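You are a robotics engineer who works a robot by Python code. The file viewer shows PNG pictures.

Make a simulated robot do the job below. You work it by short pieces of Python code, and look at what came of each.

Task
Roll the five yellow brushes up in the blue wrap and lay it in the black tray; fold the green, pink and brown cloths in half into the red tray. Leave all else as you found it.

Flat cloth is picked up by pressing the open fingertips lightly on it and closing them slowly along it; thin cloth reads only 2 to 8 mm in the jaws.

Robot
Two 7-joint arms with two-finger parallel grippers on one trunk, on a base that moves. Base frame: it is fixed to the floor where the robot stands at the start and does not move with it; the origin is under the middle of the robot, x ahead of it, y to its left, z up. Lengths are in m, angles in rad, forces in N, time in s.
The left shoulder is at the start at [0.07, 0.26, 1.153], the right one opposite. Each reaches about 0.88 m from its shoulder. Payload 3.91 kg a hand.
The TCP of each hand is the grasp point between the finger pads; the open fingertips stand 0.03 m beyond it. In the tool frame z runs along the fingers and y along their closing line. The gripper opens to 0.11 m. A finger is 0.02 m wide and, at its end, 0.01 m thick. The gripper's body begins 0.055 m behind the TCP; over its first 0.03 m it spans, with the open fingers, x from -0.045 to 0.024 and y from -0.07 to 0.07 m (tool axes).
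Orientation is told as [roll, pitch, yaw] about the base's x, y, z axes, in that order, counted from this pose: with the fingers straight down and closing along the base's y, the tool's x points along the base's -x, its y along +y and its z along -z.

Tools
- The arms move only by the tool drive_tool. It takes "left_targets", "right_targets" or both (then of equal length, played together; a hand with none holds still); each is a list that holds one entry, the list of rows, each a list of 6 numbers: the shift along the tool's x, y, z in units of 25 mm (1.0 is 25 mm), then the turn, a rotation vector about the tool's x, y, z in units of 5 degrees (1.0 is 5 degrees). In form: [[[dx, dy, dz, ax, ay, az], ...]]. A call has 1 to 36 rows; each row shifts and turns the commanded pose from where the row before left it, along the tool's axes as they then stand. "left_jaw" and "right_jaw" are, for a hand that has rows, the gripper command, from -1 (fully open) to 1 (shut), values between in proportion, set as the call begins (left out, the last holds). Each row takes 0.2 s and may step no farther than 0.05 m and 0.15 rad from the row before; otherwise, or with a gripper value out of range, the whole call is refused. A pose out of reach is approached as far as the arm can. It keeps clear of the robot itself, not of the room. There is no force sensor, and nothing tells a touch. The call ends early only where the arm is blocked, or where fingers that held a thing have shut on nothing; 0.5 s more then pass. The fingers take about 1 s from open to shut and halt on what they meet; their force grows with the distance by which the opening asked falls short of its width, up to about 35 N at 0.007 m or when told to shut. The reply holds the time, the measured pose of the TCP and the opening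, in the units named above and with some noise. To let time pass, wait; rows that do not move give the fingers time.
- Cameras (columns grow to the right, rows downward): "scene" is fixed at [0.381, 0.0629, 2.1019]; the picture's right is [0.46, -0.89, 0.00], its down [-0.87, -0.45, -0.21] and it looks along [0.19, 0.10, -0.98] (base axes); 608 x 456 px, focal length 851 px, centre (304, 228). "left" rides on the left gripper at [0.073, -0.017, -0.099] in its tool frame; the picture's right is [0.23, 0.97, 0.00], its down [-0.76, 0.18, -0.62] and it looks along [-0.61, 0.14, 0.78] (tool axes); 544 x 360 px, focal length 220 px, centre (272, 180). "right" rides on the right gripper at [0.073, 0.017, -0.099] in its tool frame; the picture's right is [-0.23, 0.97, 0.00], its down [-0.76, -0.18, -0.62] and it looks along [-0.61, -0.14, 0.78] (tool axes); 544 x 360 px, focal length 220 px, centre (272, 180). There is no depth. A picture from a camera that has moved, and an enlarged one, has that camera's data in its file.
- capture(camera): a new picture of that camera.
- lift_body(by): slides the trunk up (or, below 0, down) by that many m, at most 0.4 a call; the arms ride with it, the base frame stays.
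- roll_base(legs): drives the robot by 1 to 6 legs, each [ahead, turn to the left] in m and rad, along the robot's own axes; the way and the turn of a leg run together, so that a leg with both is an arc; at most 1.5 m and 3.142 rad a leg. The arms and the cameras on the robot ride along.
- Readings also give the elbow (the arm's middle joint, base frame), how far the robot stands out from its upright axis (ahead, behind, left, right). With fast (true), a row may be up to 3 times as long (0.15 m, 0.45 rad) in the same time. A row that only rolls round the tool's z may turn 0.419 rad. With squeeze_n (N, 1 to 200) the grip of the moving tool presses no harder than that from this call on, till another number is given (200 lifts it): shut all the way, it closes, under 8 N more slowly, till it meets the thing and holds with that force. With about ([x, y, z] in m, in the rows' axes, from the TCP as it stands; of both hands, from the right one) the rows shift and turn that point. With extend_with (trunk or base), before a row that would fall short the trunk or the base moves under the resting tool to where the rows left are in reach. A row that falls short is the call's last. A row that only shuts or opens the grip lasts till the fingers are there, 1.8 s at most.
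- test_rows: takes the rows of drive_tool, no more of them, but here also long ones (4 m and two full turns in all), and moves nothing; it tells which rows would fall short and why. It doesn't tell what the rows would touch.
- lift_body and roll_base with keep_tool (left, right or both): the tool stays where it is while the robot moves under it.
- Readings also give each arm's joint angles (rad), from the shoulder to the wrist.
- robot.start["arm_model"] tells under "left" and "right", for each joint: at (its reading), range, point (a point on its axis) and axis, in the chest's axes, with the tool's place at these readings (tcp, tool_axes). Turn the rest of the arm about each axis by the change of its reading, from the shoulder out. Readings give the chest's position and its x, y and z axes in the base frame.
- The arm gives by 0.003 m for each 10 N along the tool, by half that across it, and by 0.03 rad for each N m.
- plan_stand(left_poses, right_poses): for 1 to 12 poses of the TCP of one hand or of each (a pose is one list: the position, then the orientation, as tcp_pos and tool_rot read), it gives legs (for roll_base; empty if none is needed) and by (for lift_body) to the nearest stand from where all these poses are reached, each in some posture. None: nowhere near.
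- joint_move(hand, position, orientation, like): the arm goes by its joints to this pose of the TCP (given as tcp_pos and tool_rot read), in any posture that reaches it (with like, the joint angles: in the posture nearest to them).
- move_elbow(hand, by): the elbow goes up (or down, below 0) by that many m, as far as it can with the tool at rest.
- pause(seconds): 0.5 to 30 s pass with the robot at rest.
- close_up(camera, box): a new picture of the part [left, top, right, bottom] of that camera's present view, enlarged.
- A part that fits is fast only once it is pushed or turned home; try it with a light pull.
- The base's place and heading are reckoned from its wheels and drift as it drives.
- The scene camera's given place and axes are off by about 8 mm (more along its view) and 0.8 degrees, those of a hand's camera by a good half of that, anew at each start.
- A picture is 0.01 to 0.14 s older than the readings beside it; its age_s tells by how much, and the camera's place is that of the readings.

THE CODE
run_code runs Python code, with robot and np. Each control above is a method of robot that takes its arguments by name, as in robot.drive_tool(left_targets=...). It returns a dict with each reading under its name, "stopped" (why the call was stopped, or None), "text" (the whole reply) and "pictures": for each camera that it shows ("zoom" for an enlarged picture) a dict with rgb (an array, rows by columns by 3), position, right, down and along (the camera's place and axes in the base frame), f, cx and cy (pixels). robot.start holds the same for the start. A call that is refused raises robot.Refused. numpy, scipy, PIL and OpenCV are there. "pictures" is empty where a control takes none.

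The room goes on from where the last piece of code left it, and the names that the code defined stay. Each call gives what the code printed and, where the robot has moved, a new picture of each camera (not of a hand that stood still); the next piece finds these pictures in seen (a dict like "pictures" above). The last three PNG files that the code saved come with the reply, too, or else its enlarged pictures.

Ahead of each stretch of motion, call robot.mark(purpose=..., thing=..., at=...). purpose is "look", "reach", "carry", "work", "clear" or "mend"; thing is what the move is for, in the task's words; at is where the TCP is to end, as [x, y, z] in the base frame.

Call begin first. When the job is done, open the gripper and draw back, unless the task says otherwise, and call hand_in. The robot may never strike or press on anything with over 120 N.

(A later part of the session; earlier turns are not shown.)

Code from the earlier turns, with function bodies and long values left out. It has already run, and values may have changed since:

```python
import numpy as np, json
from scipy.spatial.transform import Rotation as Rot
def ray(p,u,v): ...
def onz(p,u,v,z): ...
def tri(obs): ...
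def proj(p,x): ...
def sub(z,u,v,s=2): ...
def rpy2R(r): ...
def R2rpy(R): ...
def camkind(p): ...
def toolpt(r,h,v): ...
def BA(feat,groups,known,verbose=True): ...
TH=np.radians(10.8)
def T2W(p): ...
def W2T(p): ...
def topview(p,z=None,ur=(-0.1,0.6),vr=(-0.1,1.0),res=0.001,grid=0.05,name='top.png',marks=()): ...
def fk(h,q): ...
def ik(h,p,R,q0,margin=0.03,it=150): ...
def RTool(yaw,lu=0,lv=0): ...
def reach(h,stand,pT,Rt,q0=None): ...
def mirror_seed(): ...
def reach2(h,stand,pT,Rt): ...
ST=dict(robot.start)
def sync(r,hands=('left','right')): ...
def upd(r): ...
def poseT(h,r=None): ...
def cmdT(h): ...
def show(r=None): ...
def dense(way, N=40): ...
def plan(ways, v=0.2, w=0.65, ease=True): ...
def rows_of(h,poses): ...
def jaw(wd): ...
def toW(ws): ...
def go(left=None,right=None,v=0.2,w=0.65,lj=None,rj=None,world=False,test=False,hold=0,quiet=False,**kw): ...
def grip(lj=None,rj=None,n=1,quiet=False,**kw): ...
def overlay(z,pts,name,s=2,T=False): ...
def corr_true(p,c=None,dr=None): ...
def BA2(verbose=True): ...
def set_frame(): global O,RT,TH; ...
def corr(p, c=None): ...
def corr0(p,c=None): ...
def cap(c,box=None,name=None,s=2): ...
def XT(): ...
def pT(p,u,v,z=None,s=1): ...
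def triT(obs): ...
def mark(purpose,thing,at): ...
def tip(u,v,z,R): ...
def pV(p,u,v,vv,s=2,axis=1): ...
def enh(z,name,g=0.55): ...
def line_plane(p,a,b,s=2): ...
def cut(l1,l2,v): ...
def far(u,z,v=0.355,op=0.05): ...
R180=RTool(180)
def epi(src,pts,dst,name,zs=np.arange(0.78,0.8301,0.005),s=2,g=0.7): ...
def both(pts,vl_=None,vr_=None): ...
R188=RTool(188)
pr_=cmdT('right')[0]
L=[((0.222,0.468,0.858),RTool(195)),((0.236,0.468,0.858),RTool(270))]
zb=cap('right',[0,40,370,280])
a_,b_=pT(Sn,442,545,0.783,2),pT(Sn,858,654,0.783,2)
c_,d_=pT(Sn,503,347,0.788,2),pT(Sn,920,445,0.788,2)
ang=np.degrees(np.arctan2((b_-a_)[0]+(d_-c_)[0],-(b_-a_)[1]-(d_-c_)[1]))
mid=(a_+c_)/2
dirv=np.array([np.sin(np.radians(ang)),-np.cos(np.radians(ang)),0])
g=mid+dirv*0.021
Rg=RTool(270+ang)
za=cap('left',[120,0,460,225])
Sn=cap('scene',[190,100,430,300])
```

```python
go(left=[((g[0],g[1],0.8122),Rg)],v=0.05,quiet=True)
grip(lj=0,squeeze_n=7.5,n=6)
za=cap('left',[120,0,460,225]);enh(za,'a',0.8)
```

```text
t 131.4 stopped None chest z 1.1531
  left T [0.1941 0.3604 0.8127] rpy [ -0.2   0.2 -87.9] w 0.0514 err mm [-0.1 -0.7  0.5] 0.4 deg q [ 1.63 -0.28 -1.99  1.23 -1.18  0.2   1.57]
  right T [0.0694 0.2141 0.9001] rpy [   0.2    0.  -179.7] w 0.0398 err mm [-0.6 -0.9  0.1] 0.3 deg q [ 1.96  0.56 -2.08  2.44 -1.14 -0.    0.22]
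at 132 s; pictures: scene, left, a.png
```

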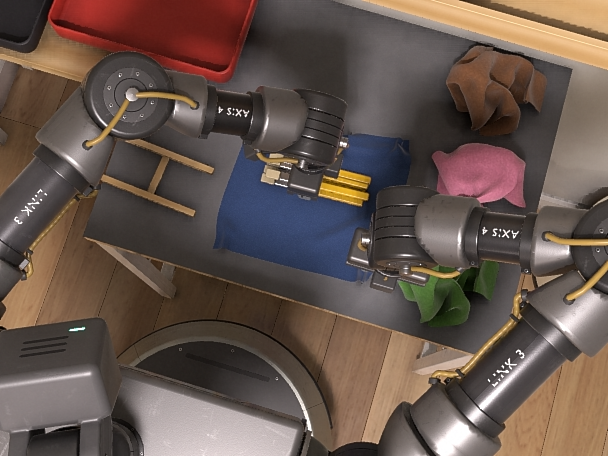

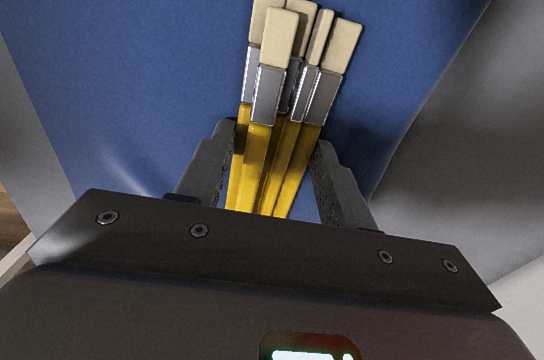

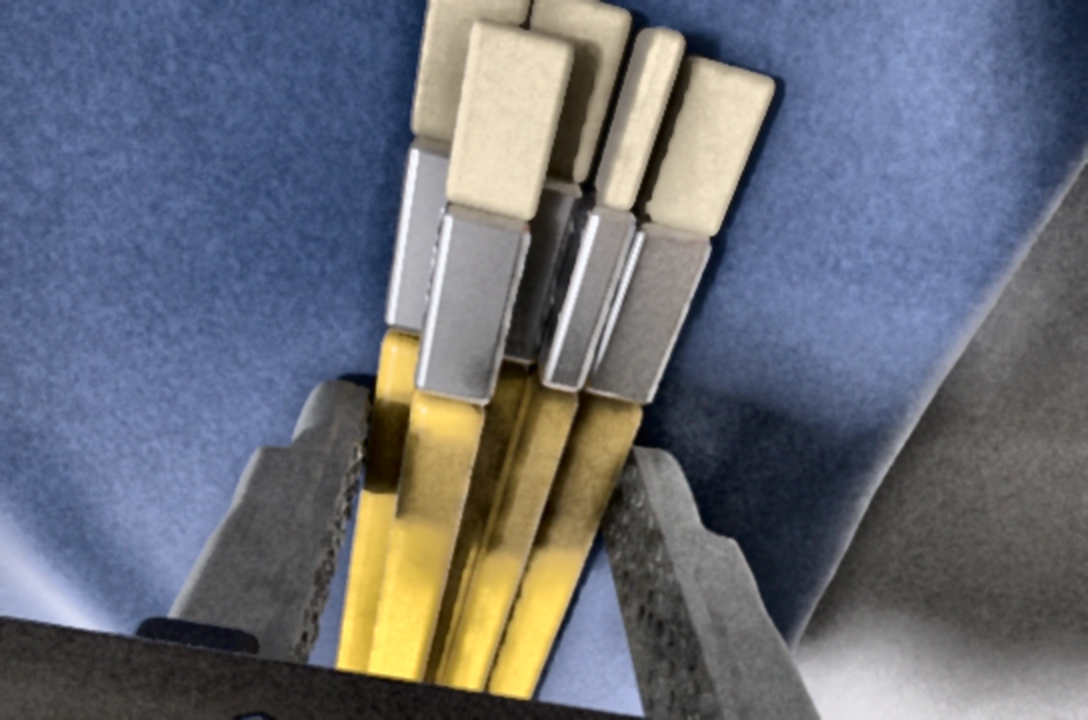

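```python
mark('carry','yellow brushes',[0.142,0.36,0.8125])
Rg2=RTool(272)
go(left=[((g[0]-0.002,g[1],0.82),Rg),((0.145,0.36,0.82),Rg2),((0.142,0.36,0.8128),Rg2)],v=0.05,lj=0,squeeze_n=10)
mark('clear','yellow brushes',[0.142,0.36,0.85])
grip(lj=0.066,squeeze_n=200,quiet=True)
mark('reach','blue wrap',[0.048,0.455,0.81])
go(left=[((0.142,0.362,0.845),Rg2),((0.11,0.43,0.865),RTool(245))],v=0.14,quiet=True)
go(left=[((0.06,0.456,0.855),RTool(190)),((0.05,0.456,0.835),RTool(182))],right=[((0.06,0.243,0.865),RTool(182)),((0.056,0.247,0.835),RTool(182))],v=0.14,lj=0.034,rj=0.034)
za=cap('left',[130,0,544,240]);enh(za,'a',0.7);zb=cap('right',[0,0,414,240]);enh(zb,'b',0.7);Sn=cap('scene',[190,100,430,300]);topview(Sn,z=0.783,ur=(0.02,0.32),vr=(0.18,0.52),res=0.0003,grid=0.02)
```

```text
t 134.0 stopped None chest z 1.1531
  left T [0.1418 0.3592 0.813 ] rpy [ -0.2   0.2 -87.9] w 0.0514 err mm [-0.2 -0.8  0.2] 0.3 deg q [ 1.63 -0.26 -1.94  1.45 -1.2   0.1   1.75]
  right T [0.0694 0.214  0.9001] rpy [   0.2    0.  -179.7] w 0.0398 err mm [-0.6 -1.   0.1] 0.3 deg q [ 1.96  0.56 -2.08  2.44 -1.14 -0.    0.22]
t 138.9 stopped None chest z 1.1535
  left T [0.0499 0.4556 0.8354] rpy [   0.     0.  -178.2] w 0.0344 err mm [-0.1 -0.4  0.4] 0.2 deg q [ 1.76 -0.08 -2.    2.09 -1.09 -0.05  0.58]
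  right T [0.0545 0.2468 0.8344] rpy [   0.2   -0.1 -177.9] w 0.0338 err mm [-1.5 -0.2 -0.6] 0.3 deg q [ 1.76  0.43 -2.11  2.39 -1.12 -0.2   0.26]
at 139 s; pictures: scene, right, left, a.png, b.png, top.png
```

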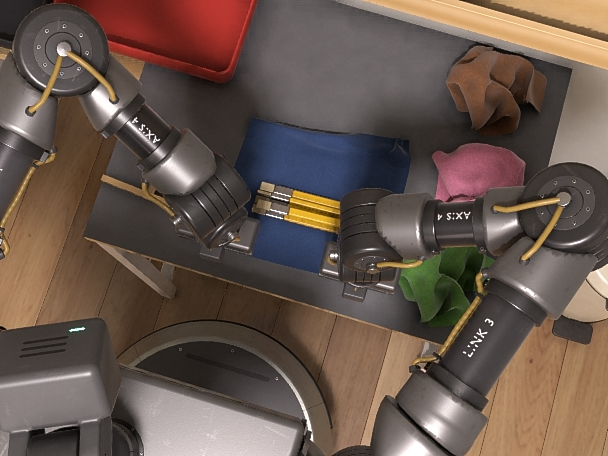

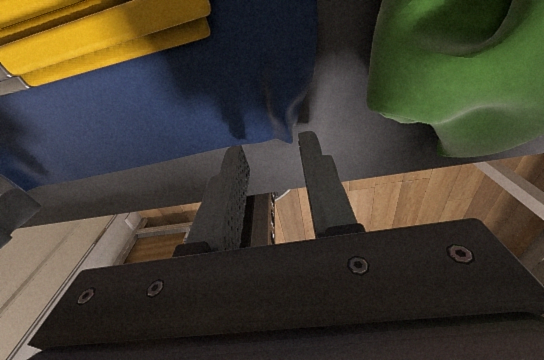

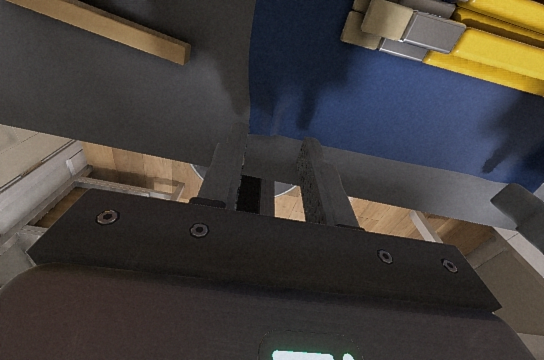

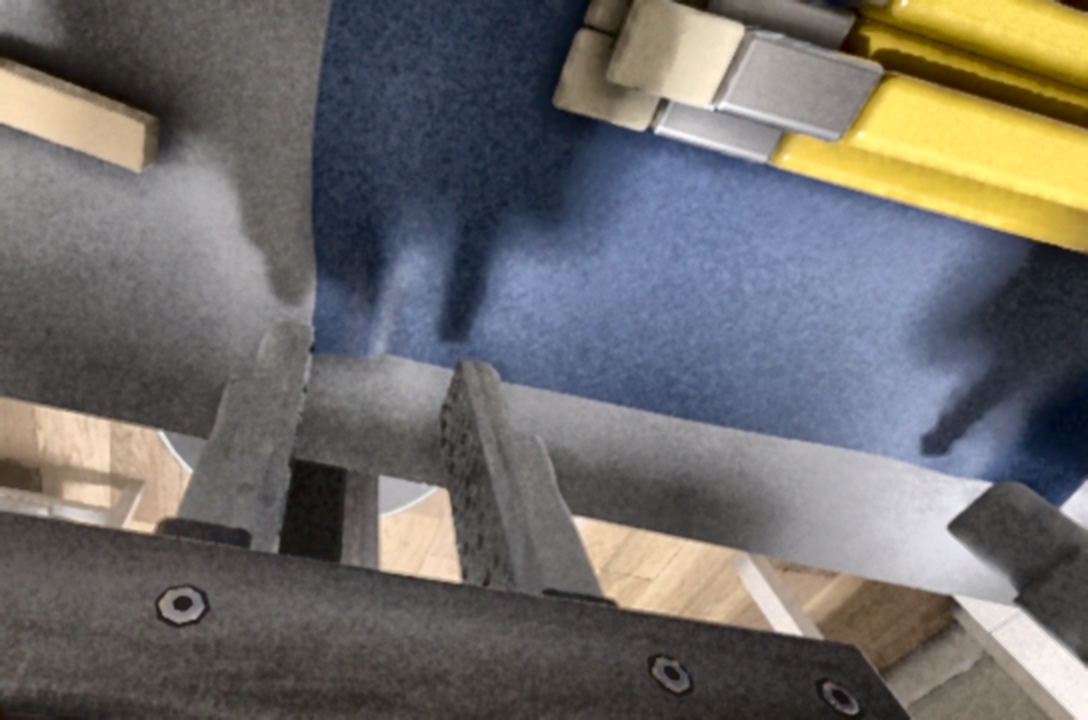

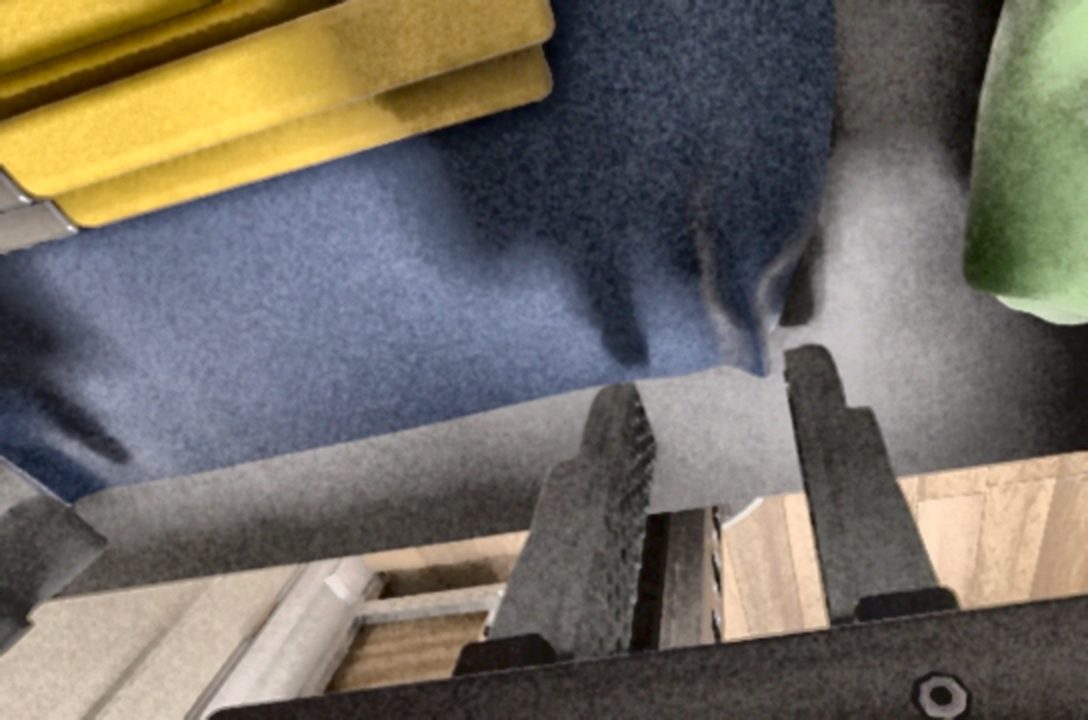

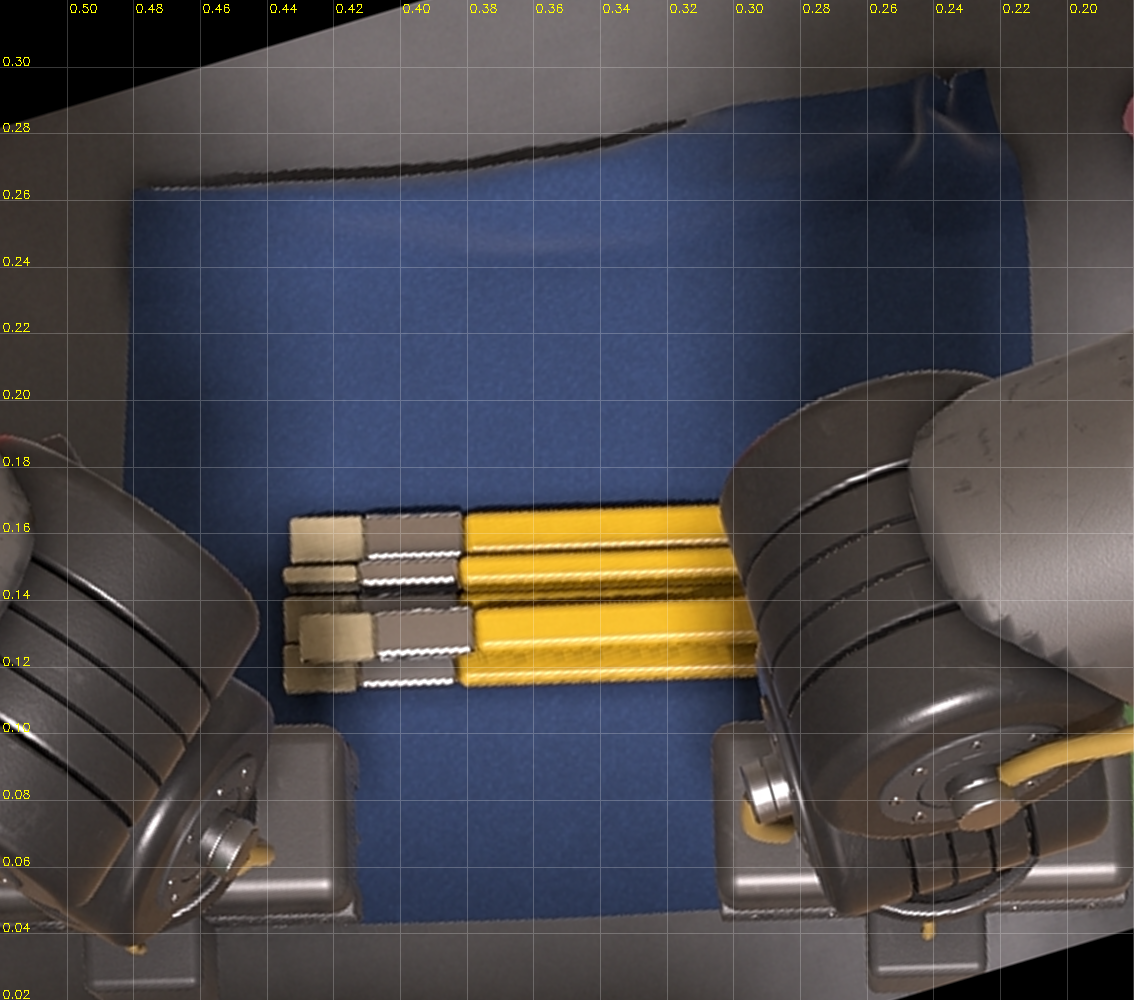

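```python
print('L',pT(za,314,353,0.781,2),pT(za,385,356,0.785,2),pT(za,460,364,0.781,2),'R',pT(zb,782,324,0.781,2),pT(zb,765,375,0.79,2),pT(zb,715,367,0.781,2),pT(zb,630,381,0.781,2))
def RP(a,yaw=182): return Rot.from_euler('z',yaw-180,degrees=True).as_matrix()@RTool(180,a)
def cornerpose(u,v,z,a,yaw=182):
    R=RP(a,yaw);return (np.array([u,v,z])-R@np.array([-0.01*np.sign(a),0,0.03]),R)
A0=42
L0_=[cornerpose(0.046,0.453,0.80,A0),cornerpose(0.046,0.453,0.7797,A0)];R0_=[cornerpose(0.055,0.247,0.80,A0),cornerpose(0.055,0.247,0.7797,A0)]
arc=[(0.062,0.815,28),(0.085,0.84,10),(0.115,0.848,-10),(0.143,0.835,-28),(0.162,0.812,-42)]
go(left=L0_+[tip(u-0.003,0.447,z,RP(a)) for u,z,a in arc],right=R0_+[tip(u+0.004,0.253,z,RP(a)) for u,z,a in arc],test=True)
```

```text
L [0.0388 0.4733 0.781 ] [0.0451 0.4537 0.785 ] [0.0462 0.4311 0.781 ] R [0.0611 0.2282 0.781 ] [0.0519 0.2346 0.79  ] [0.0519 0.2481 0.781 ] [0.0521 0.2726 0.781 ]
19 rows: left hand would fall short: row 5, 6, 7, 18, 19 (row 5: joint 2, 5 at its end (1 is at the shoulder); short by 0.003 m and 0.105 rad; another posture of the arm reaches the last pose; with extend_with the robot looks for a place from which the rows are in reach)
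right hand would fall short: row 3, 4, 5, 6, 16, 17, 18, 19 (row 3: joint 3, 4 at its end (1 is at the shoulder); short by 0.003 m and 0.105 rad; another posture of the arm reaches the last pose; with extend_with the robot looks for a place from which the rows are in reach)
at 139 s; pictures: scene
```

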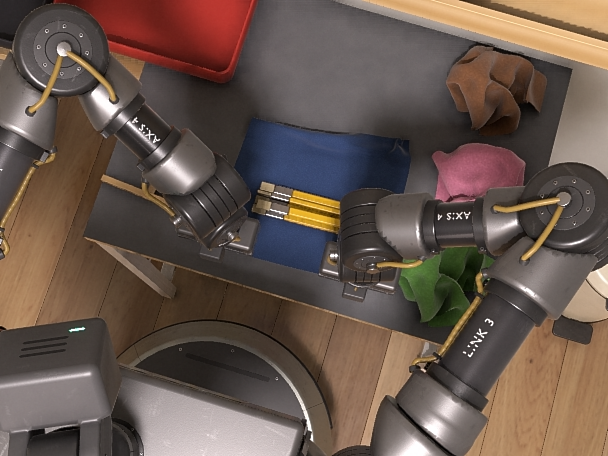

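```python
def stand_now(z=None):
    c=W2T(ST['chest position']);x,y,th=ST['robot x, y, heading'];return (c[0],c[1],np.degrees(th-TH),c[2] if z is None else z)
print(stand_now())
for z in(1.10,1.153,1.22,1.28):
    s=stand_now(z);o=[]
    for a in(15,20,25,30,35,42):
        o.append((a,[int(1000*reach(h,s,*cornerpose(u,v,0.78,a),ST[h+'_joint angles'])[1]) for h,u,v in(('left',0.047,0.453),('right',0.055,0.25))]))
    for a in(-20,-25,-30,-35,-42):
        o.append((a,[int(1000*reach(h,s,*tip(u,v,0.805,RP(a)),ST[h+'_joint angles'])[1]) for h,u,v in(('left',0.16,0.447),('right',0.166,0.253))]))
    print(z,o)
```

```text
(np.float64(-0.3007411946313838), np.float64(0.44148793068277786), np.float64(0.019654320828879922), np.float64(1.1535))
1.1 [(15, [0, 19]), (20, [0, 32]), (25, [0, 44]), (30, [15, 56]), (35, [34, 67]), (42, [59, 80]), (-20, [0, 0]), (-25, [0, 0]), (-30, [0, 0]), (-35, [0, 0]), (-42, [0, 0])]
1.153 [(15, [0, 0]), (20, [0, 10]), (25, [1, 21]), (30, [19, 31]), (35, [37, 42]), (42, [63, 62]), (-20, [0, 0]), (-25, [0, 0]), (-30, [0, 0]), (-35, [0, 0]), (-42, [0, 0])]
1.22 [(15, [0, 0]), (20, [0, 0]), (25, [0, 0]), (30, [16, 11]), (35, [34, 29]), (42, [58, 0]), (-20, [0, 0]), (-25, [0, 0]), (-30, [0, 0]), (-35, [0, 0]), (-42, [11, 0])]
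1.28 [(15, [0, 0]), (20, [0, 0]), (25, [0, 0]), (30, [6, 0]), (35, [23, 15]), (42, [46, 0]), (-20, [0, 0]), (-25, [0, 0]), (-30, [0, 0]), (-35, [4, 0]), (-42, [26, 10])]
at 139 s; pictures: none, as the robot has not moved
```

```python
A0=14
cl=cornerpose(0.050,0.452,0.7797,A0);cr=cornerpose(0.056,0.247,0.7797,A0)
mark('reach','blue wrap',cl[0])
go(left=[cornerpose(0.05,0.452,0.792,A0),cl],right=[cornerpose(0.056,0.247,0.792,A0),cr],v=[0.08,0.03])
mark('work','blue wrap',cl[0])
go(left=[(cl[0]+[0,-0.005,0],cl[1])],right=[(cr[0]+[0,0.006,0],cr[1])],v=0.004,lj=0,rj=0,squeeze_n=7.5,hold=6)
za=cap('left',[130,0,544,240]);enh(za,'a',0.7);zb=cap('right',[0,0,414,240]);enh(zb,'b',0.7)
```

```text
t 140.1 stopped None chest z 1.152
  left T [0.0523 0.4518 0.8124] rpy [  -0.2   14.2 -178.2] w 0.0344 err mm [-0.2 -0.3  1.2] 0.3 deg q [ 1.74 -0.24 -2.09  2.15 -1.19 -0.32  0.81]
  right T [0.0575 0.2466 0.8123] rpy [  -0.2   14.1 -178.1] w 0.0338 err mm [-1.  -0.5  1.1] 0.2 deg q [ 1.7   0.31 -2.21  2.5  -1.2  -0.6   0.5 ]
t 145.6 stopped None chest z 1.1519
  left T [0.0526 0.4478 0.8124] rpy [  -0.3   14.2 -178.2] w 0.0018 err mm [0.2 0.8 1.2] 0.4 deg q [ 1.74 -0.25 -2.08  2.14 -1.2  -0.31  0.8 ]
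  right T [0.057  0.2509 0.8126] rpy [   0.1   14.3 -178.1] w 0.0032 err mm [-1.5 -2.2  1.4] 0.4 deg q [ 1.7   0.29 -2.21  2.49 -1.22 -0.6   0.53]
at 146 s; pictures: scene, right, left, a.png, b.png
```

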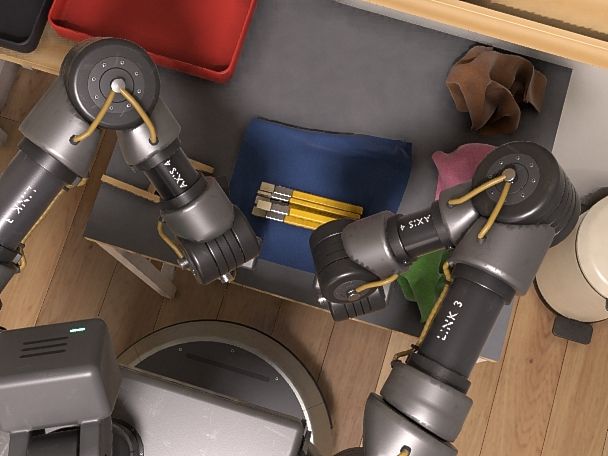

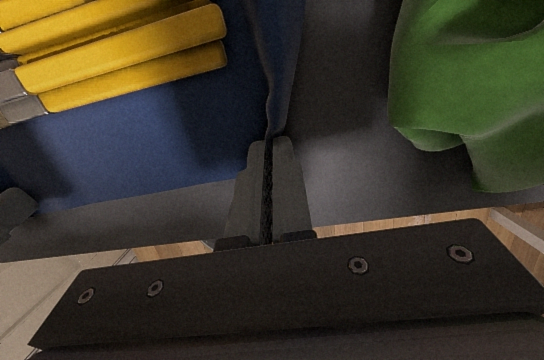

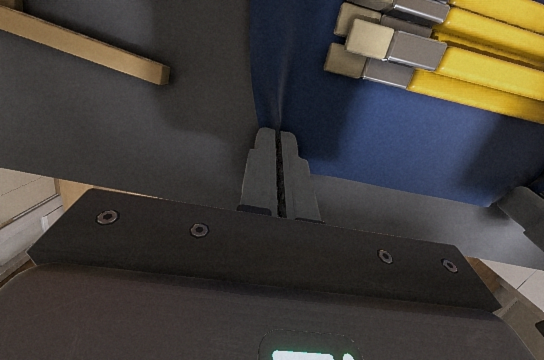

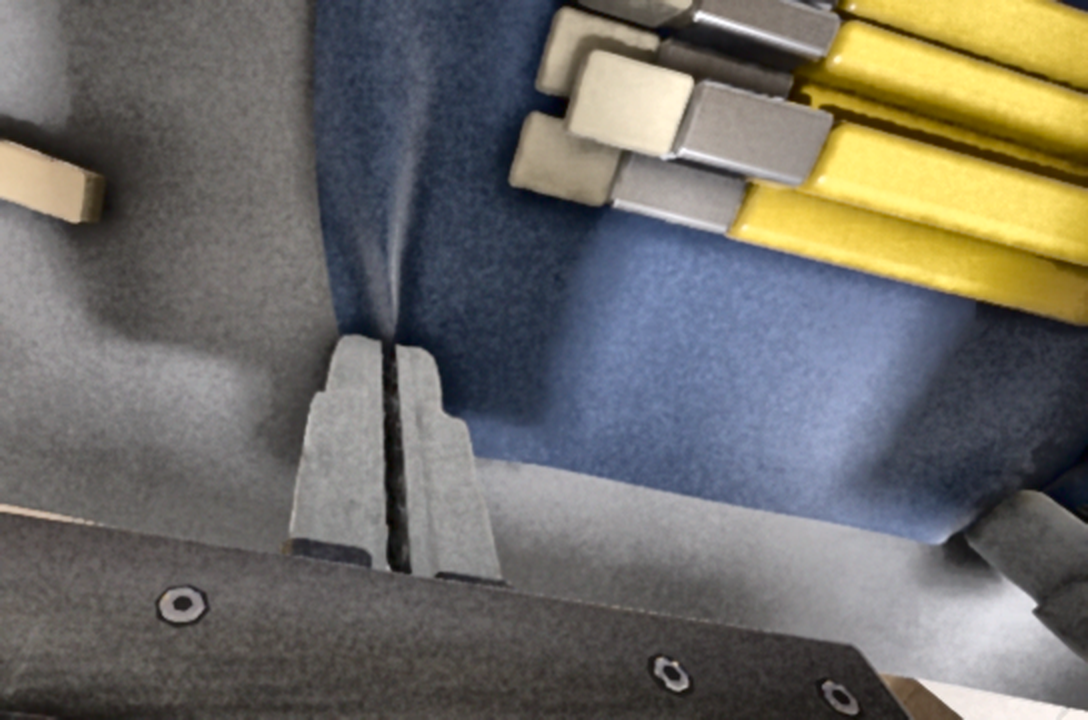

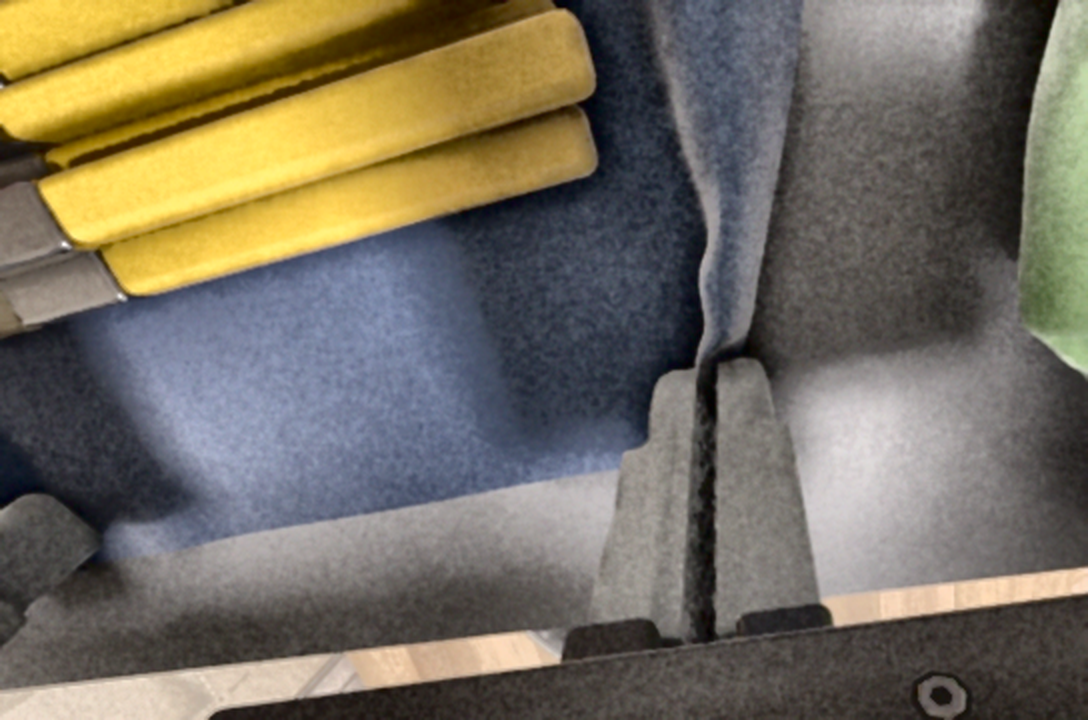

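```python
import time
show()
ps=cap('scene'); pl=cap('left'); pr=cap('right')
enh(ps,'s.png',0.8); enh(pl,'l.png',0.8); enh(pr,'r.png',0.8)
```

```text
t 145.6 stopped None chest z 1.1519
  left T [0.0526 0.4478 0.8124] rpy [  -0.3   14.2 -178.2] w 0.0018 err mm [0.2 0.8 1.2] 0.4 deg q [ 1.74 -0.25 -2.08  2.14 -1.2  -0.31  0.8 ]
  right T [0.057  0.2509 0.8126] rpy [   0.1   14.3 -178.1] w 0.0032 err mm [-1.5 -2.2  1.4] 0.4 deg q [ 1.7   0.29 -2.21  2.49 -1.22 -0.6   0.53]
at 146 s; pictures: s.png.png, l.png.png, r.png.png
```

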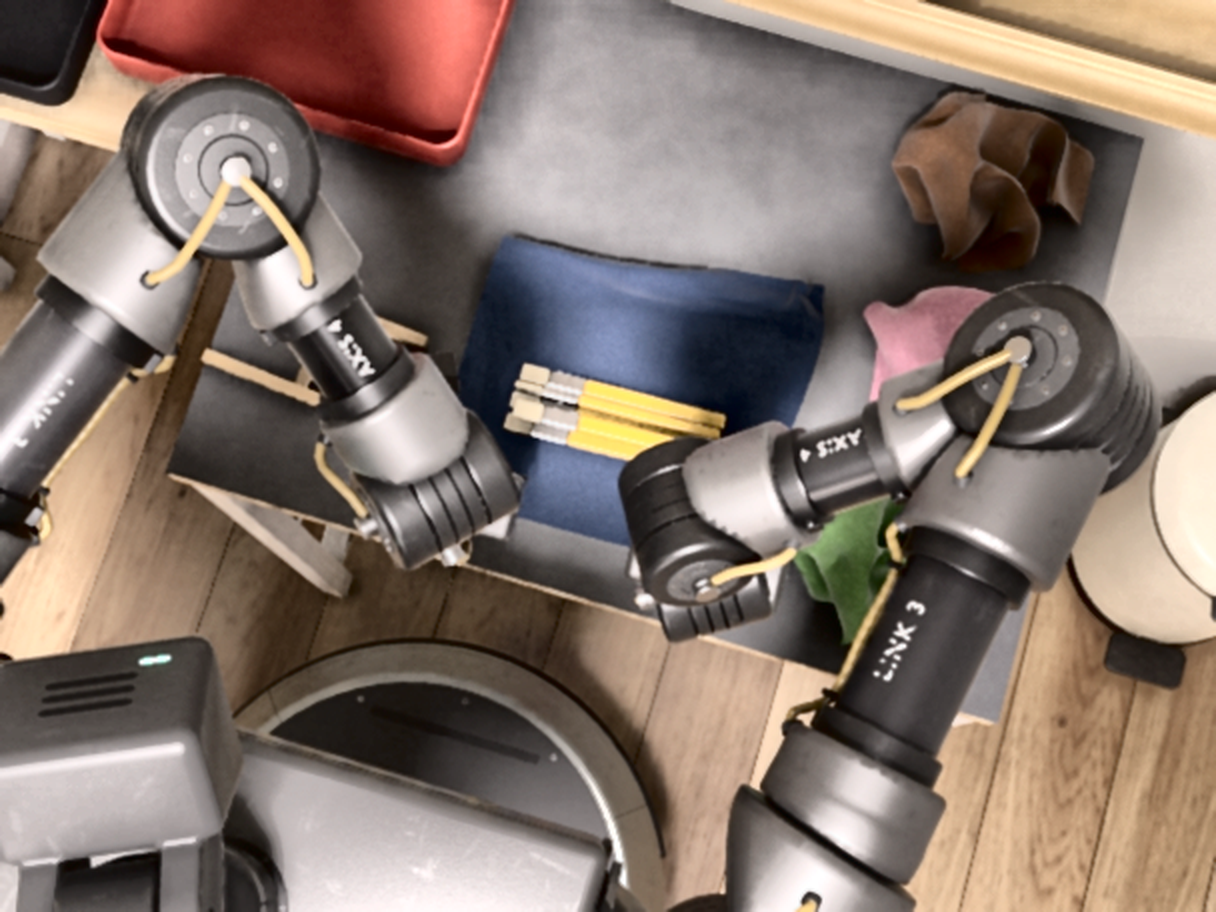

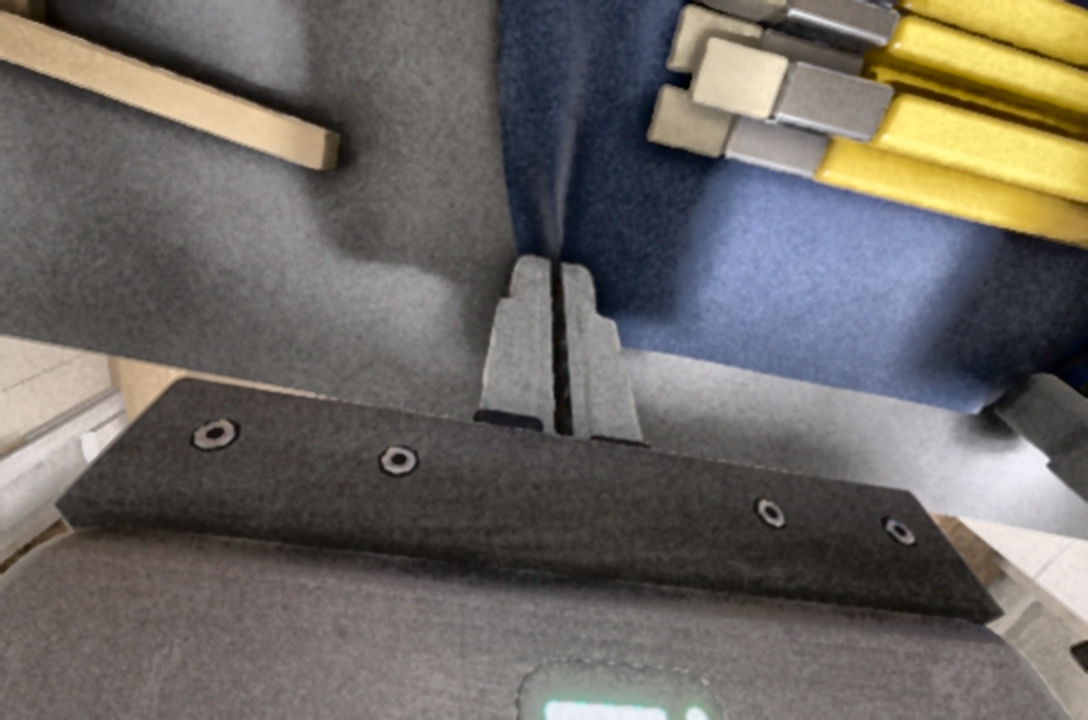

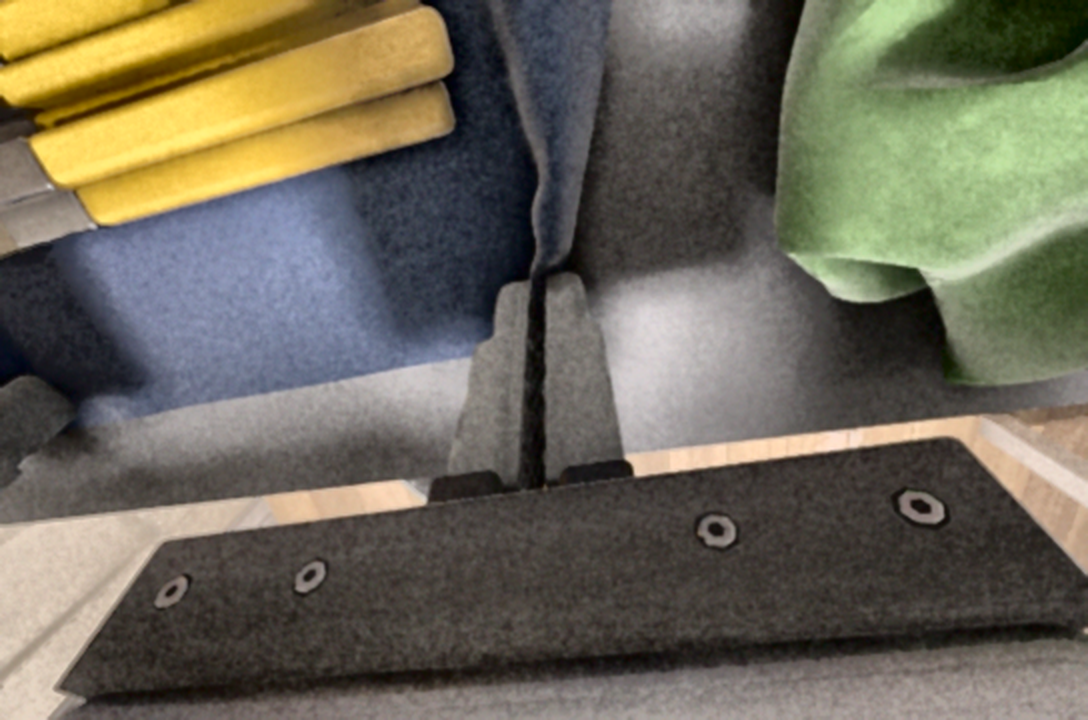

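```python
arc=[(0.066,0.806,9),(0.088,0.832,0),(0.116,0.841,-10),(0.143,0.831,-20),(0.160,0.812,-26)]
L=[tip(u-0.002,0.448+0.004*min(1,i/1.5),z,RP(a)) for i,(u,z,a) in enumerate(arc)]
R_=[tip(u+0.004,0.250-0.004*min(1,i/1.5),z,RP(a)) for i,(u,z,a) in enumerate(arc)]
for l in L: print(np.round(l[0],4))
go(left=L,right=R_,v=0.08,test=True)
```

```text
[0.0593 0.4478 0.8356]
[0.086  0.4507 0.862 ]
[0.1192 0.4522 0.8705]
[0.1513 0.4524 0.8592]
[0.1711 0.4525 0.839 ]
11 rows: every row is in reach
at 146 s; pictures: scene
```

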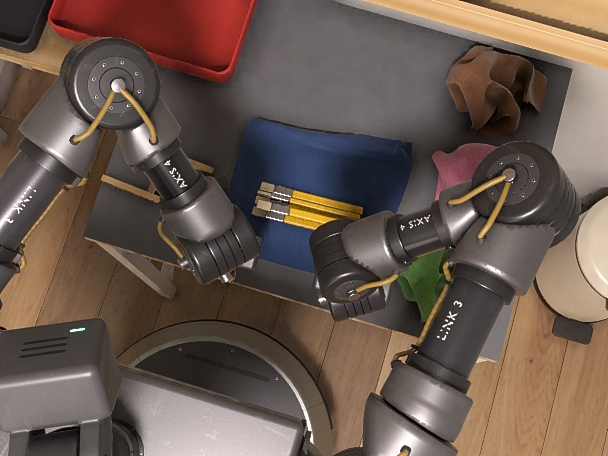

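```python
print(poseT('left')[0],poseT('right')[0])
mark('work','blue wrap: fold the near flap over the brushes',[0.171,0.35,0.839])
r=go(left=L,right=R_,v=0.08,lj=0,rj=0,squeeze_n=13)
ps=cap('scene',[210,100,430,280]); pl=cap('left'); pr=cap('right')
enh(ps,'s',0.8); enh(pl,'l',0.7); enh(pr,'r',0.7)
```

```text
[0.0526 0.4478 0.8124] [0.057  0.2509 0.8126]
t 148.3 stopped None chest z 1.1534
  left T [0.1718 0.4523 0.8401] rpy [   0.2  -25.8 -178.1] w 0.0018 err mm [ 0.6 -0.1  1.1] 0.3 deg q [ 1.71 -0.11 -2.14  1.28 -1.1   0.74 -0.14]
  right T [0.1754 0.2457 0.8387] rpy [   0.   -25.8 -178.1] w 0.002 err mm [-1.8 -0.8 -0.3] 0.2 deg q [ 1.74  0.3  -2.18  1.54 -1.2   0.6  -0.43]
at 149 s; pictures: scene, right, left, s.png, l.png, r.png
```

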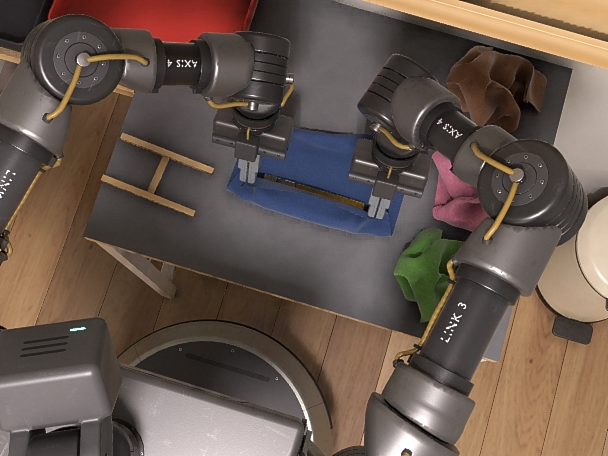

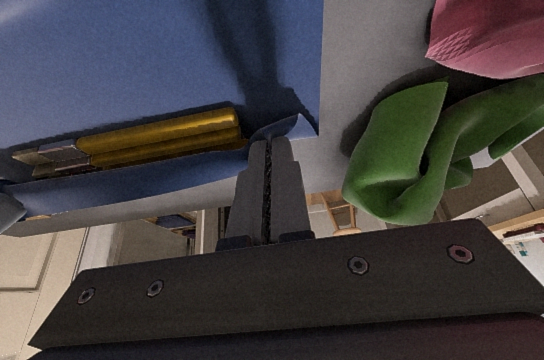

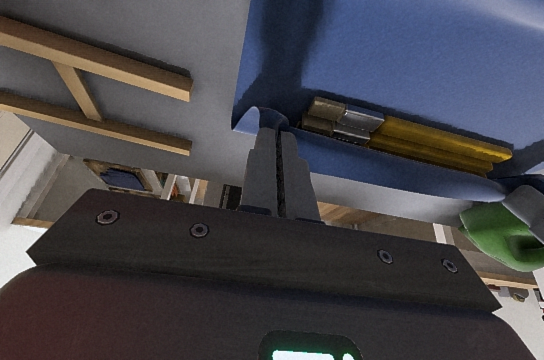

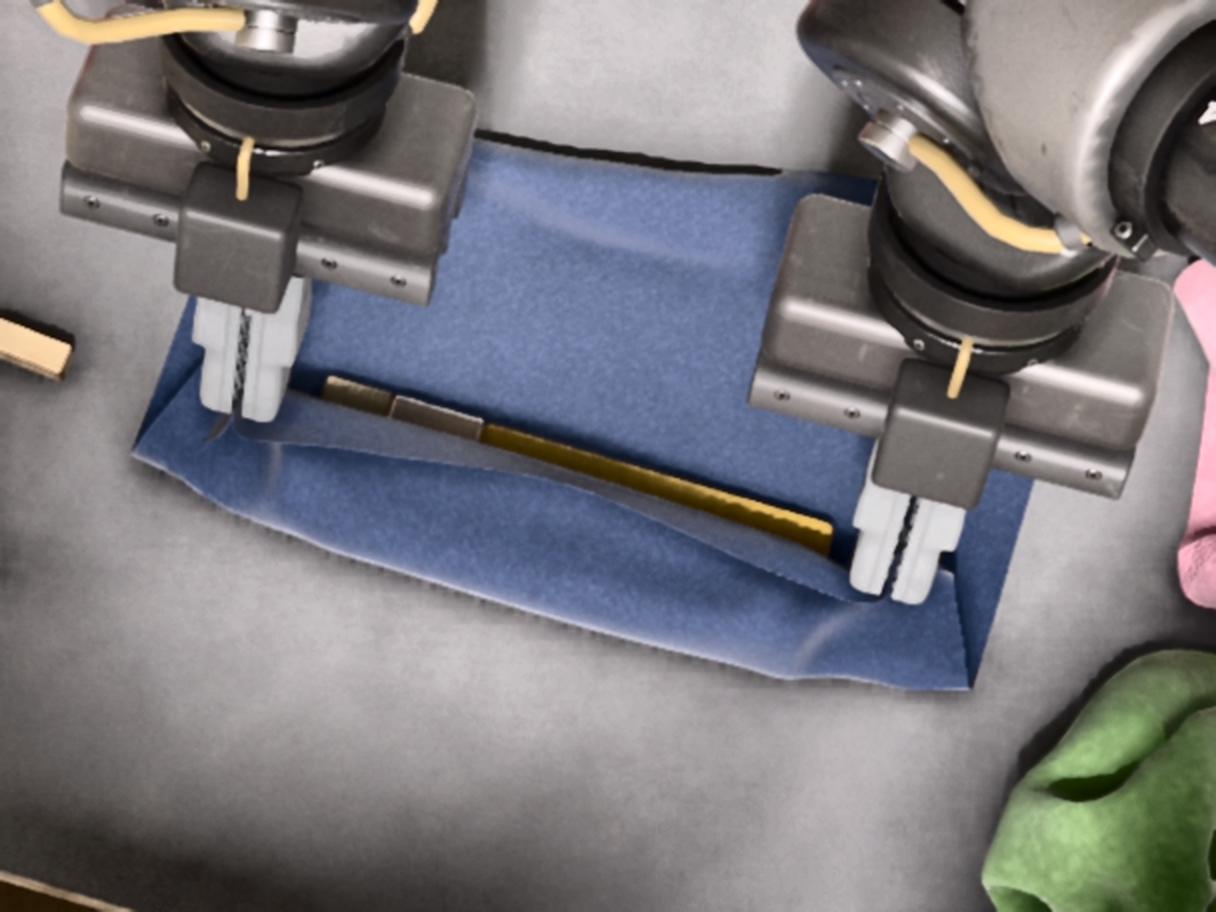

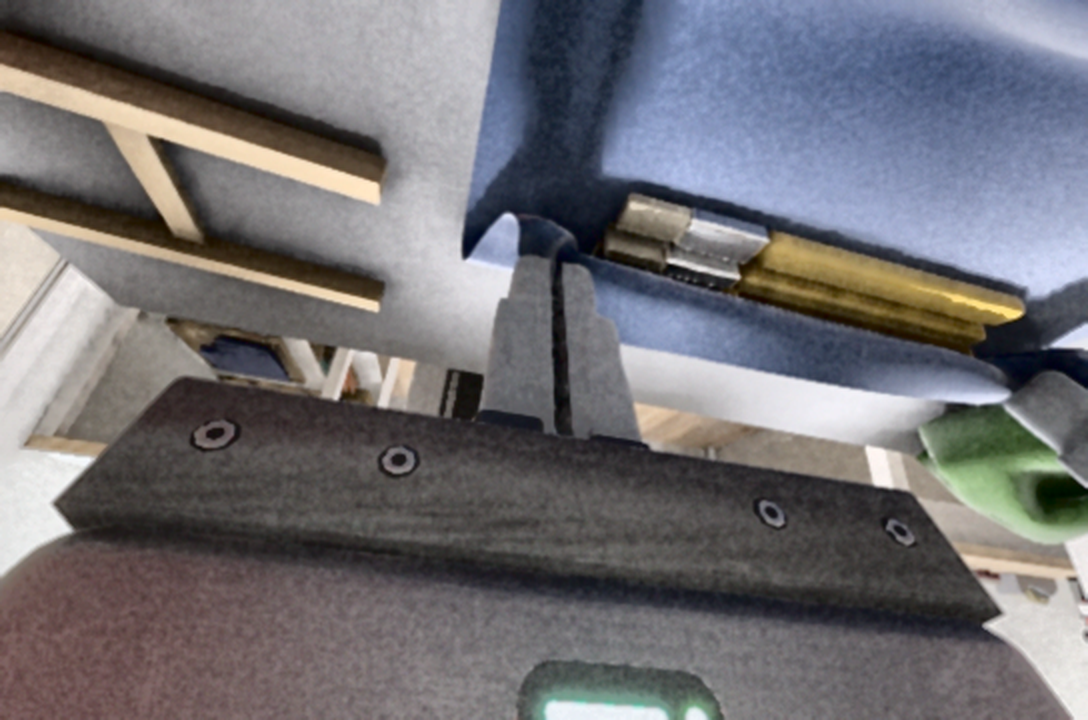

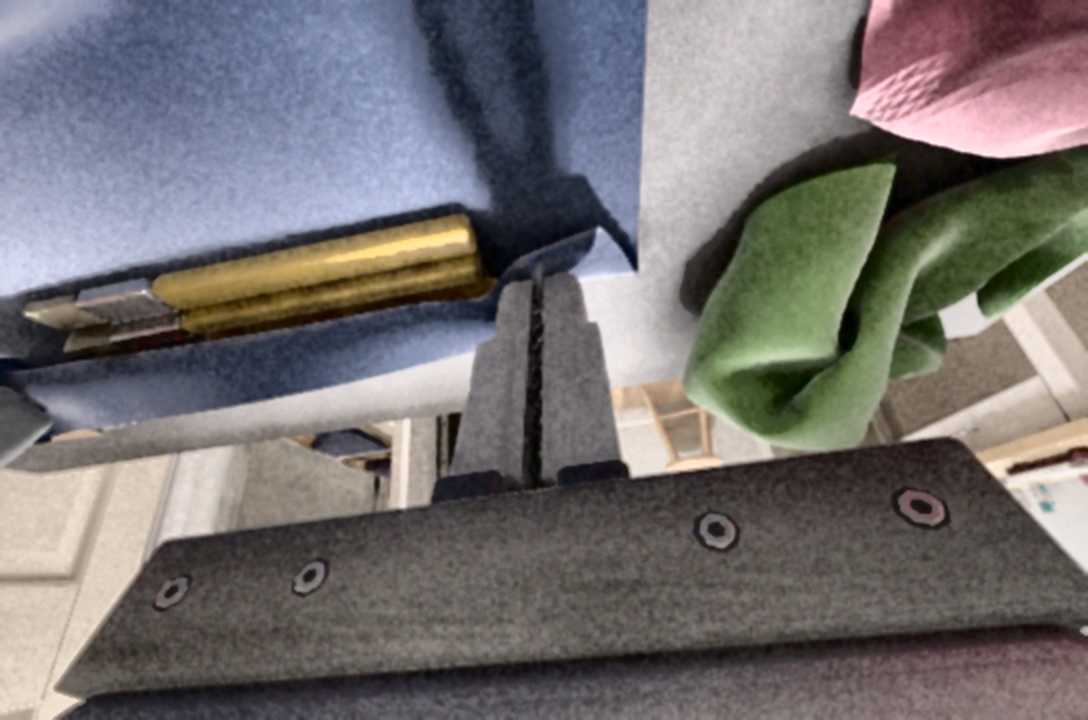

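```python
mark('clear','blue wrap: let go of the near flap',[0.225,0.35,0.862])
L=[tip(0.185,0.454,0.822,RP(-22)),(np.array([0.225,0.458,0.862]),RP(-10))]
R_=[tip(0.191,0.244,0.822,RP(-22)),(np.array([0.235,0.244,0.862]),RP(-10))]
go(left=L,right=R_,v=0.08,test=True)
grip(lj=0.03,rj=0.03,squeeze_n=200)
r=go(left=L,right=R_,v=0.08)
ps=cap('scene',[210,100,430,280]); pl=cap('left'); pr=cap('right')
enh(ps,'s',0.8); enh(pl,'l',0.7); enh(pr,'r',0.7)
```

```text
5 rows: every row is in reach
t 149.3 stopped None chest z 1.1533
  left T [0.1716 0.452  0.8396] rpy [   0.1  -25.9 -178.1] w 0.0298 err mm [ 0.5 -0.4  0.6] 0.1 deg q [ 1.71 -0.11 -2.14  1.28 -1.11  0.74 -0.14]
  right T [0.1758 0.2458 0.8387] rpy [   0.   -25.8 -178.1] w 0.03 err mm [-1.3 -0.6 -0.3] 0.2 deg q [ 1.74  0.3  -2.18  1.54 -1.2   0.6  -0.43]
t 151.0 stopped None chest z 1.153
  left T [0.2253 0.4575 0.8624] rpy [   0.   -10.2 -177.9] w 0.0298 err mm [ 0.3 -0.5  0.4] 0.2 deg q [ 1.79 -0.09 -2.13  1.32 -1.08  0.52 -0.11]
  right T [0.2341 0.2434 0.8617] rpy [   0.1  -10.2 -178.1] w 0.03 err mm [-0.9 -0.6 -0.3] 0.2 deg q [ 1.83  0.32 -2.18  1.56 -1.12  0.41 -0.4 ]
at 151 s; pictures: scene, right, left, s.png, l.png, r.png
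```

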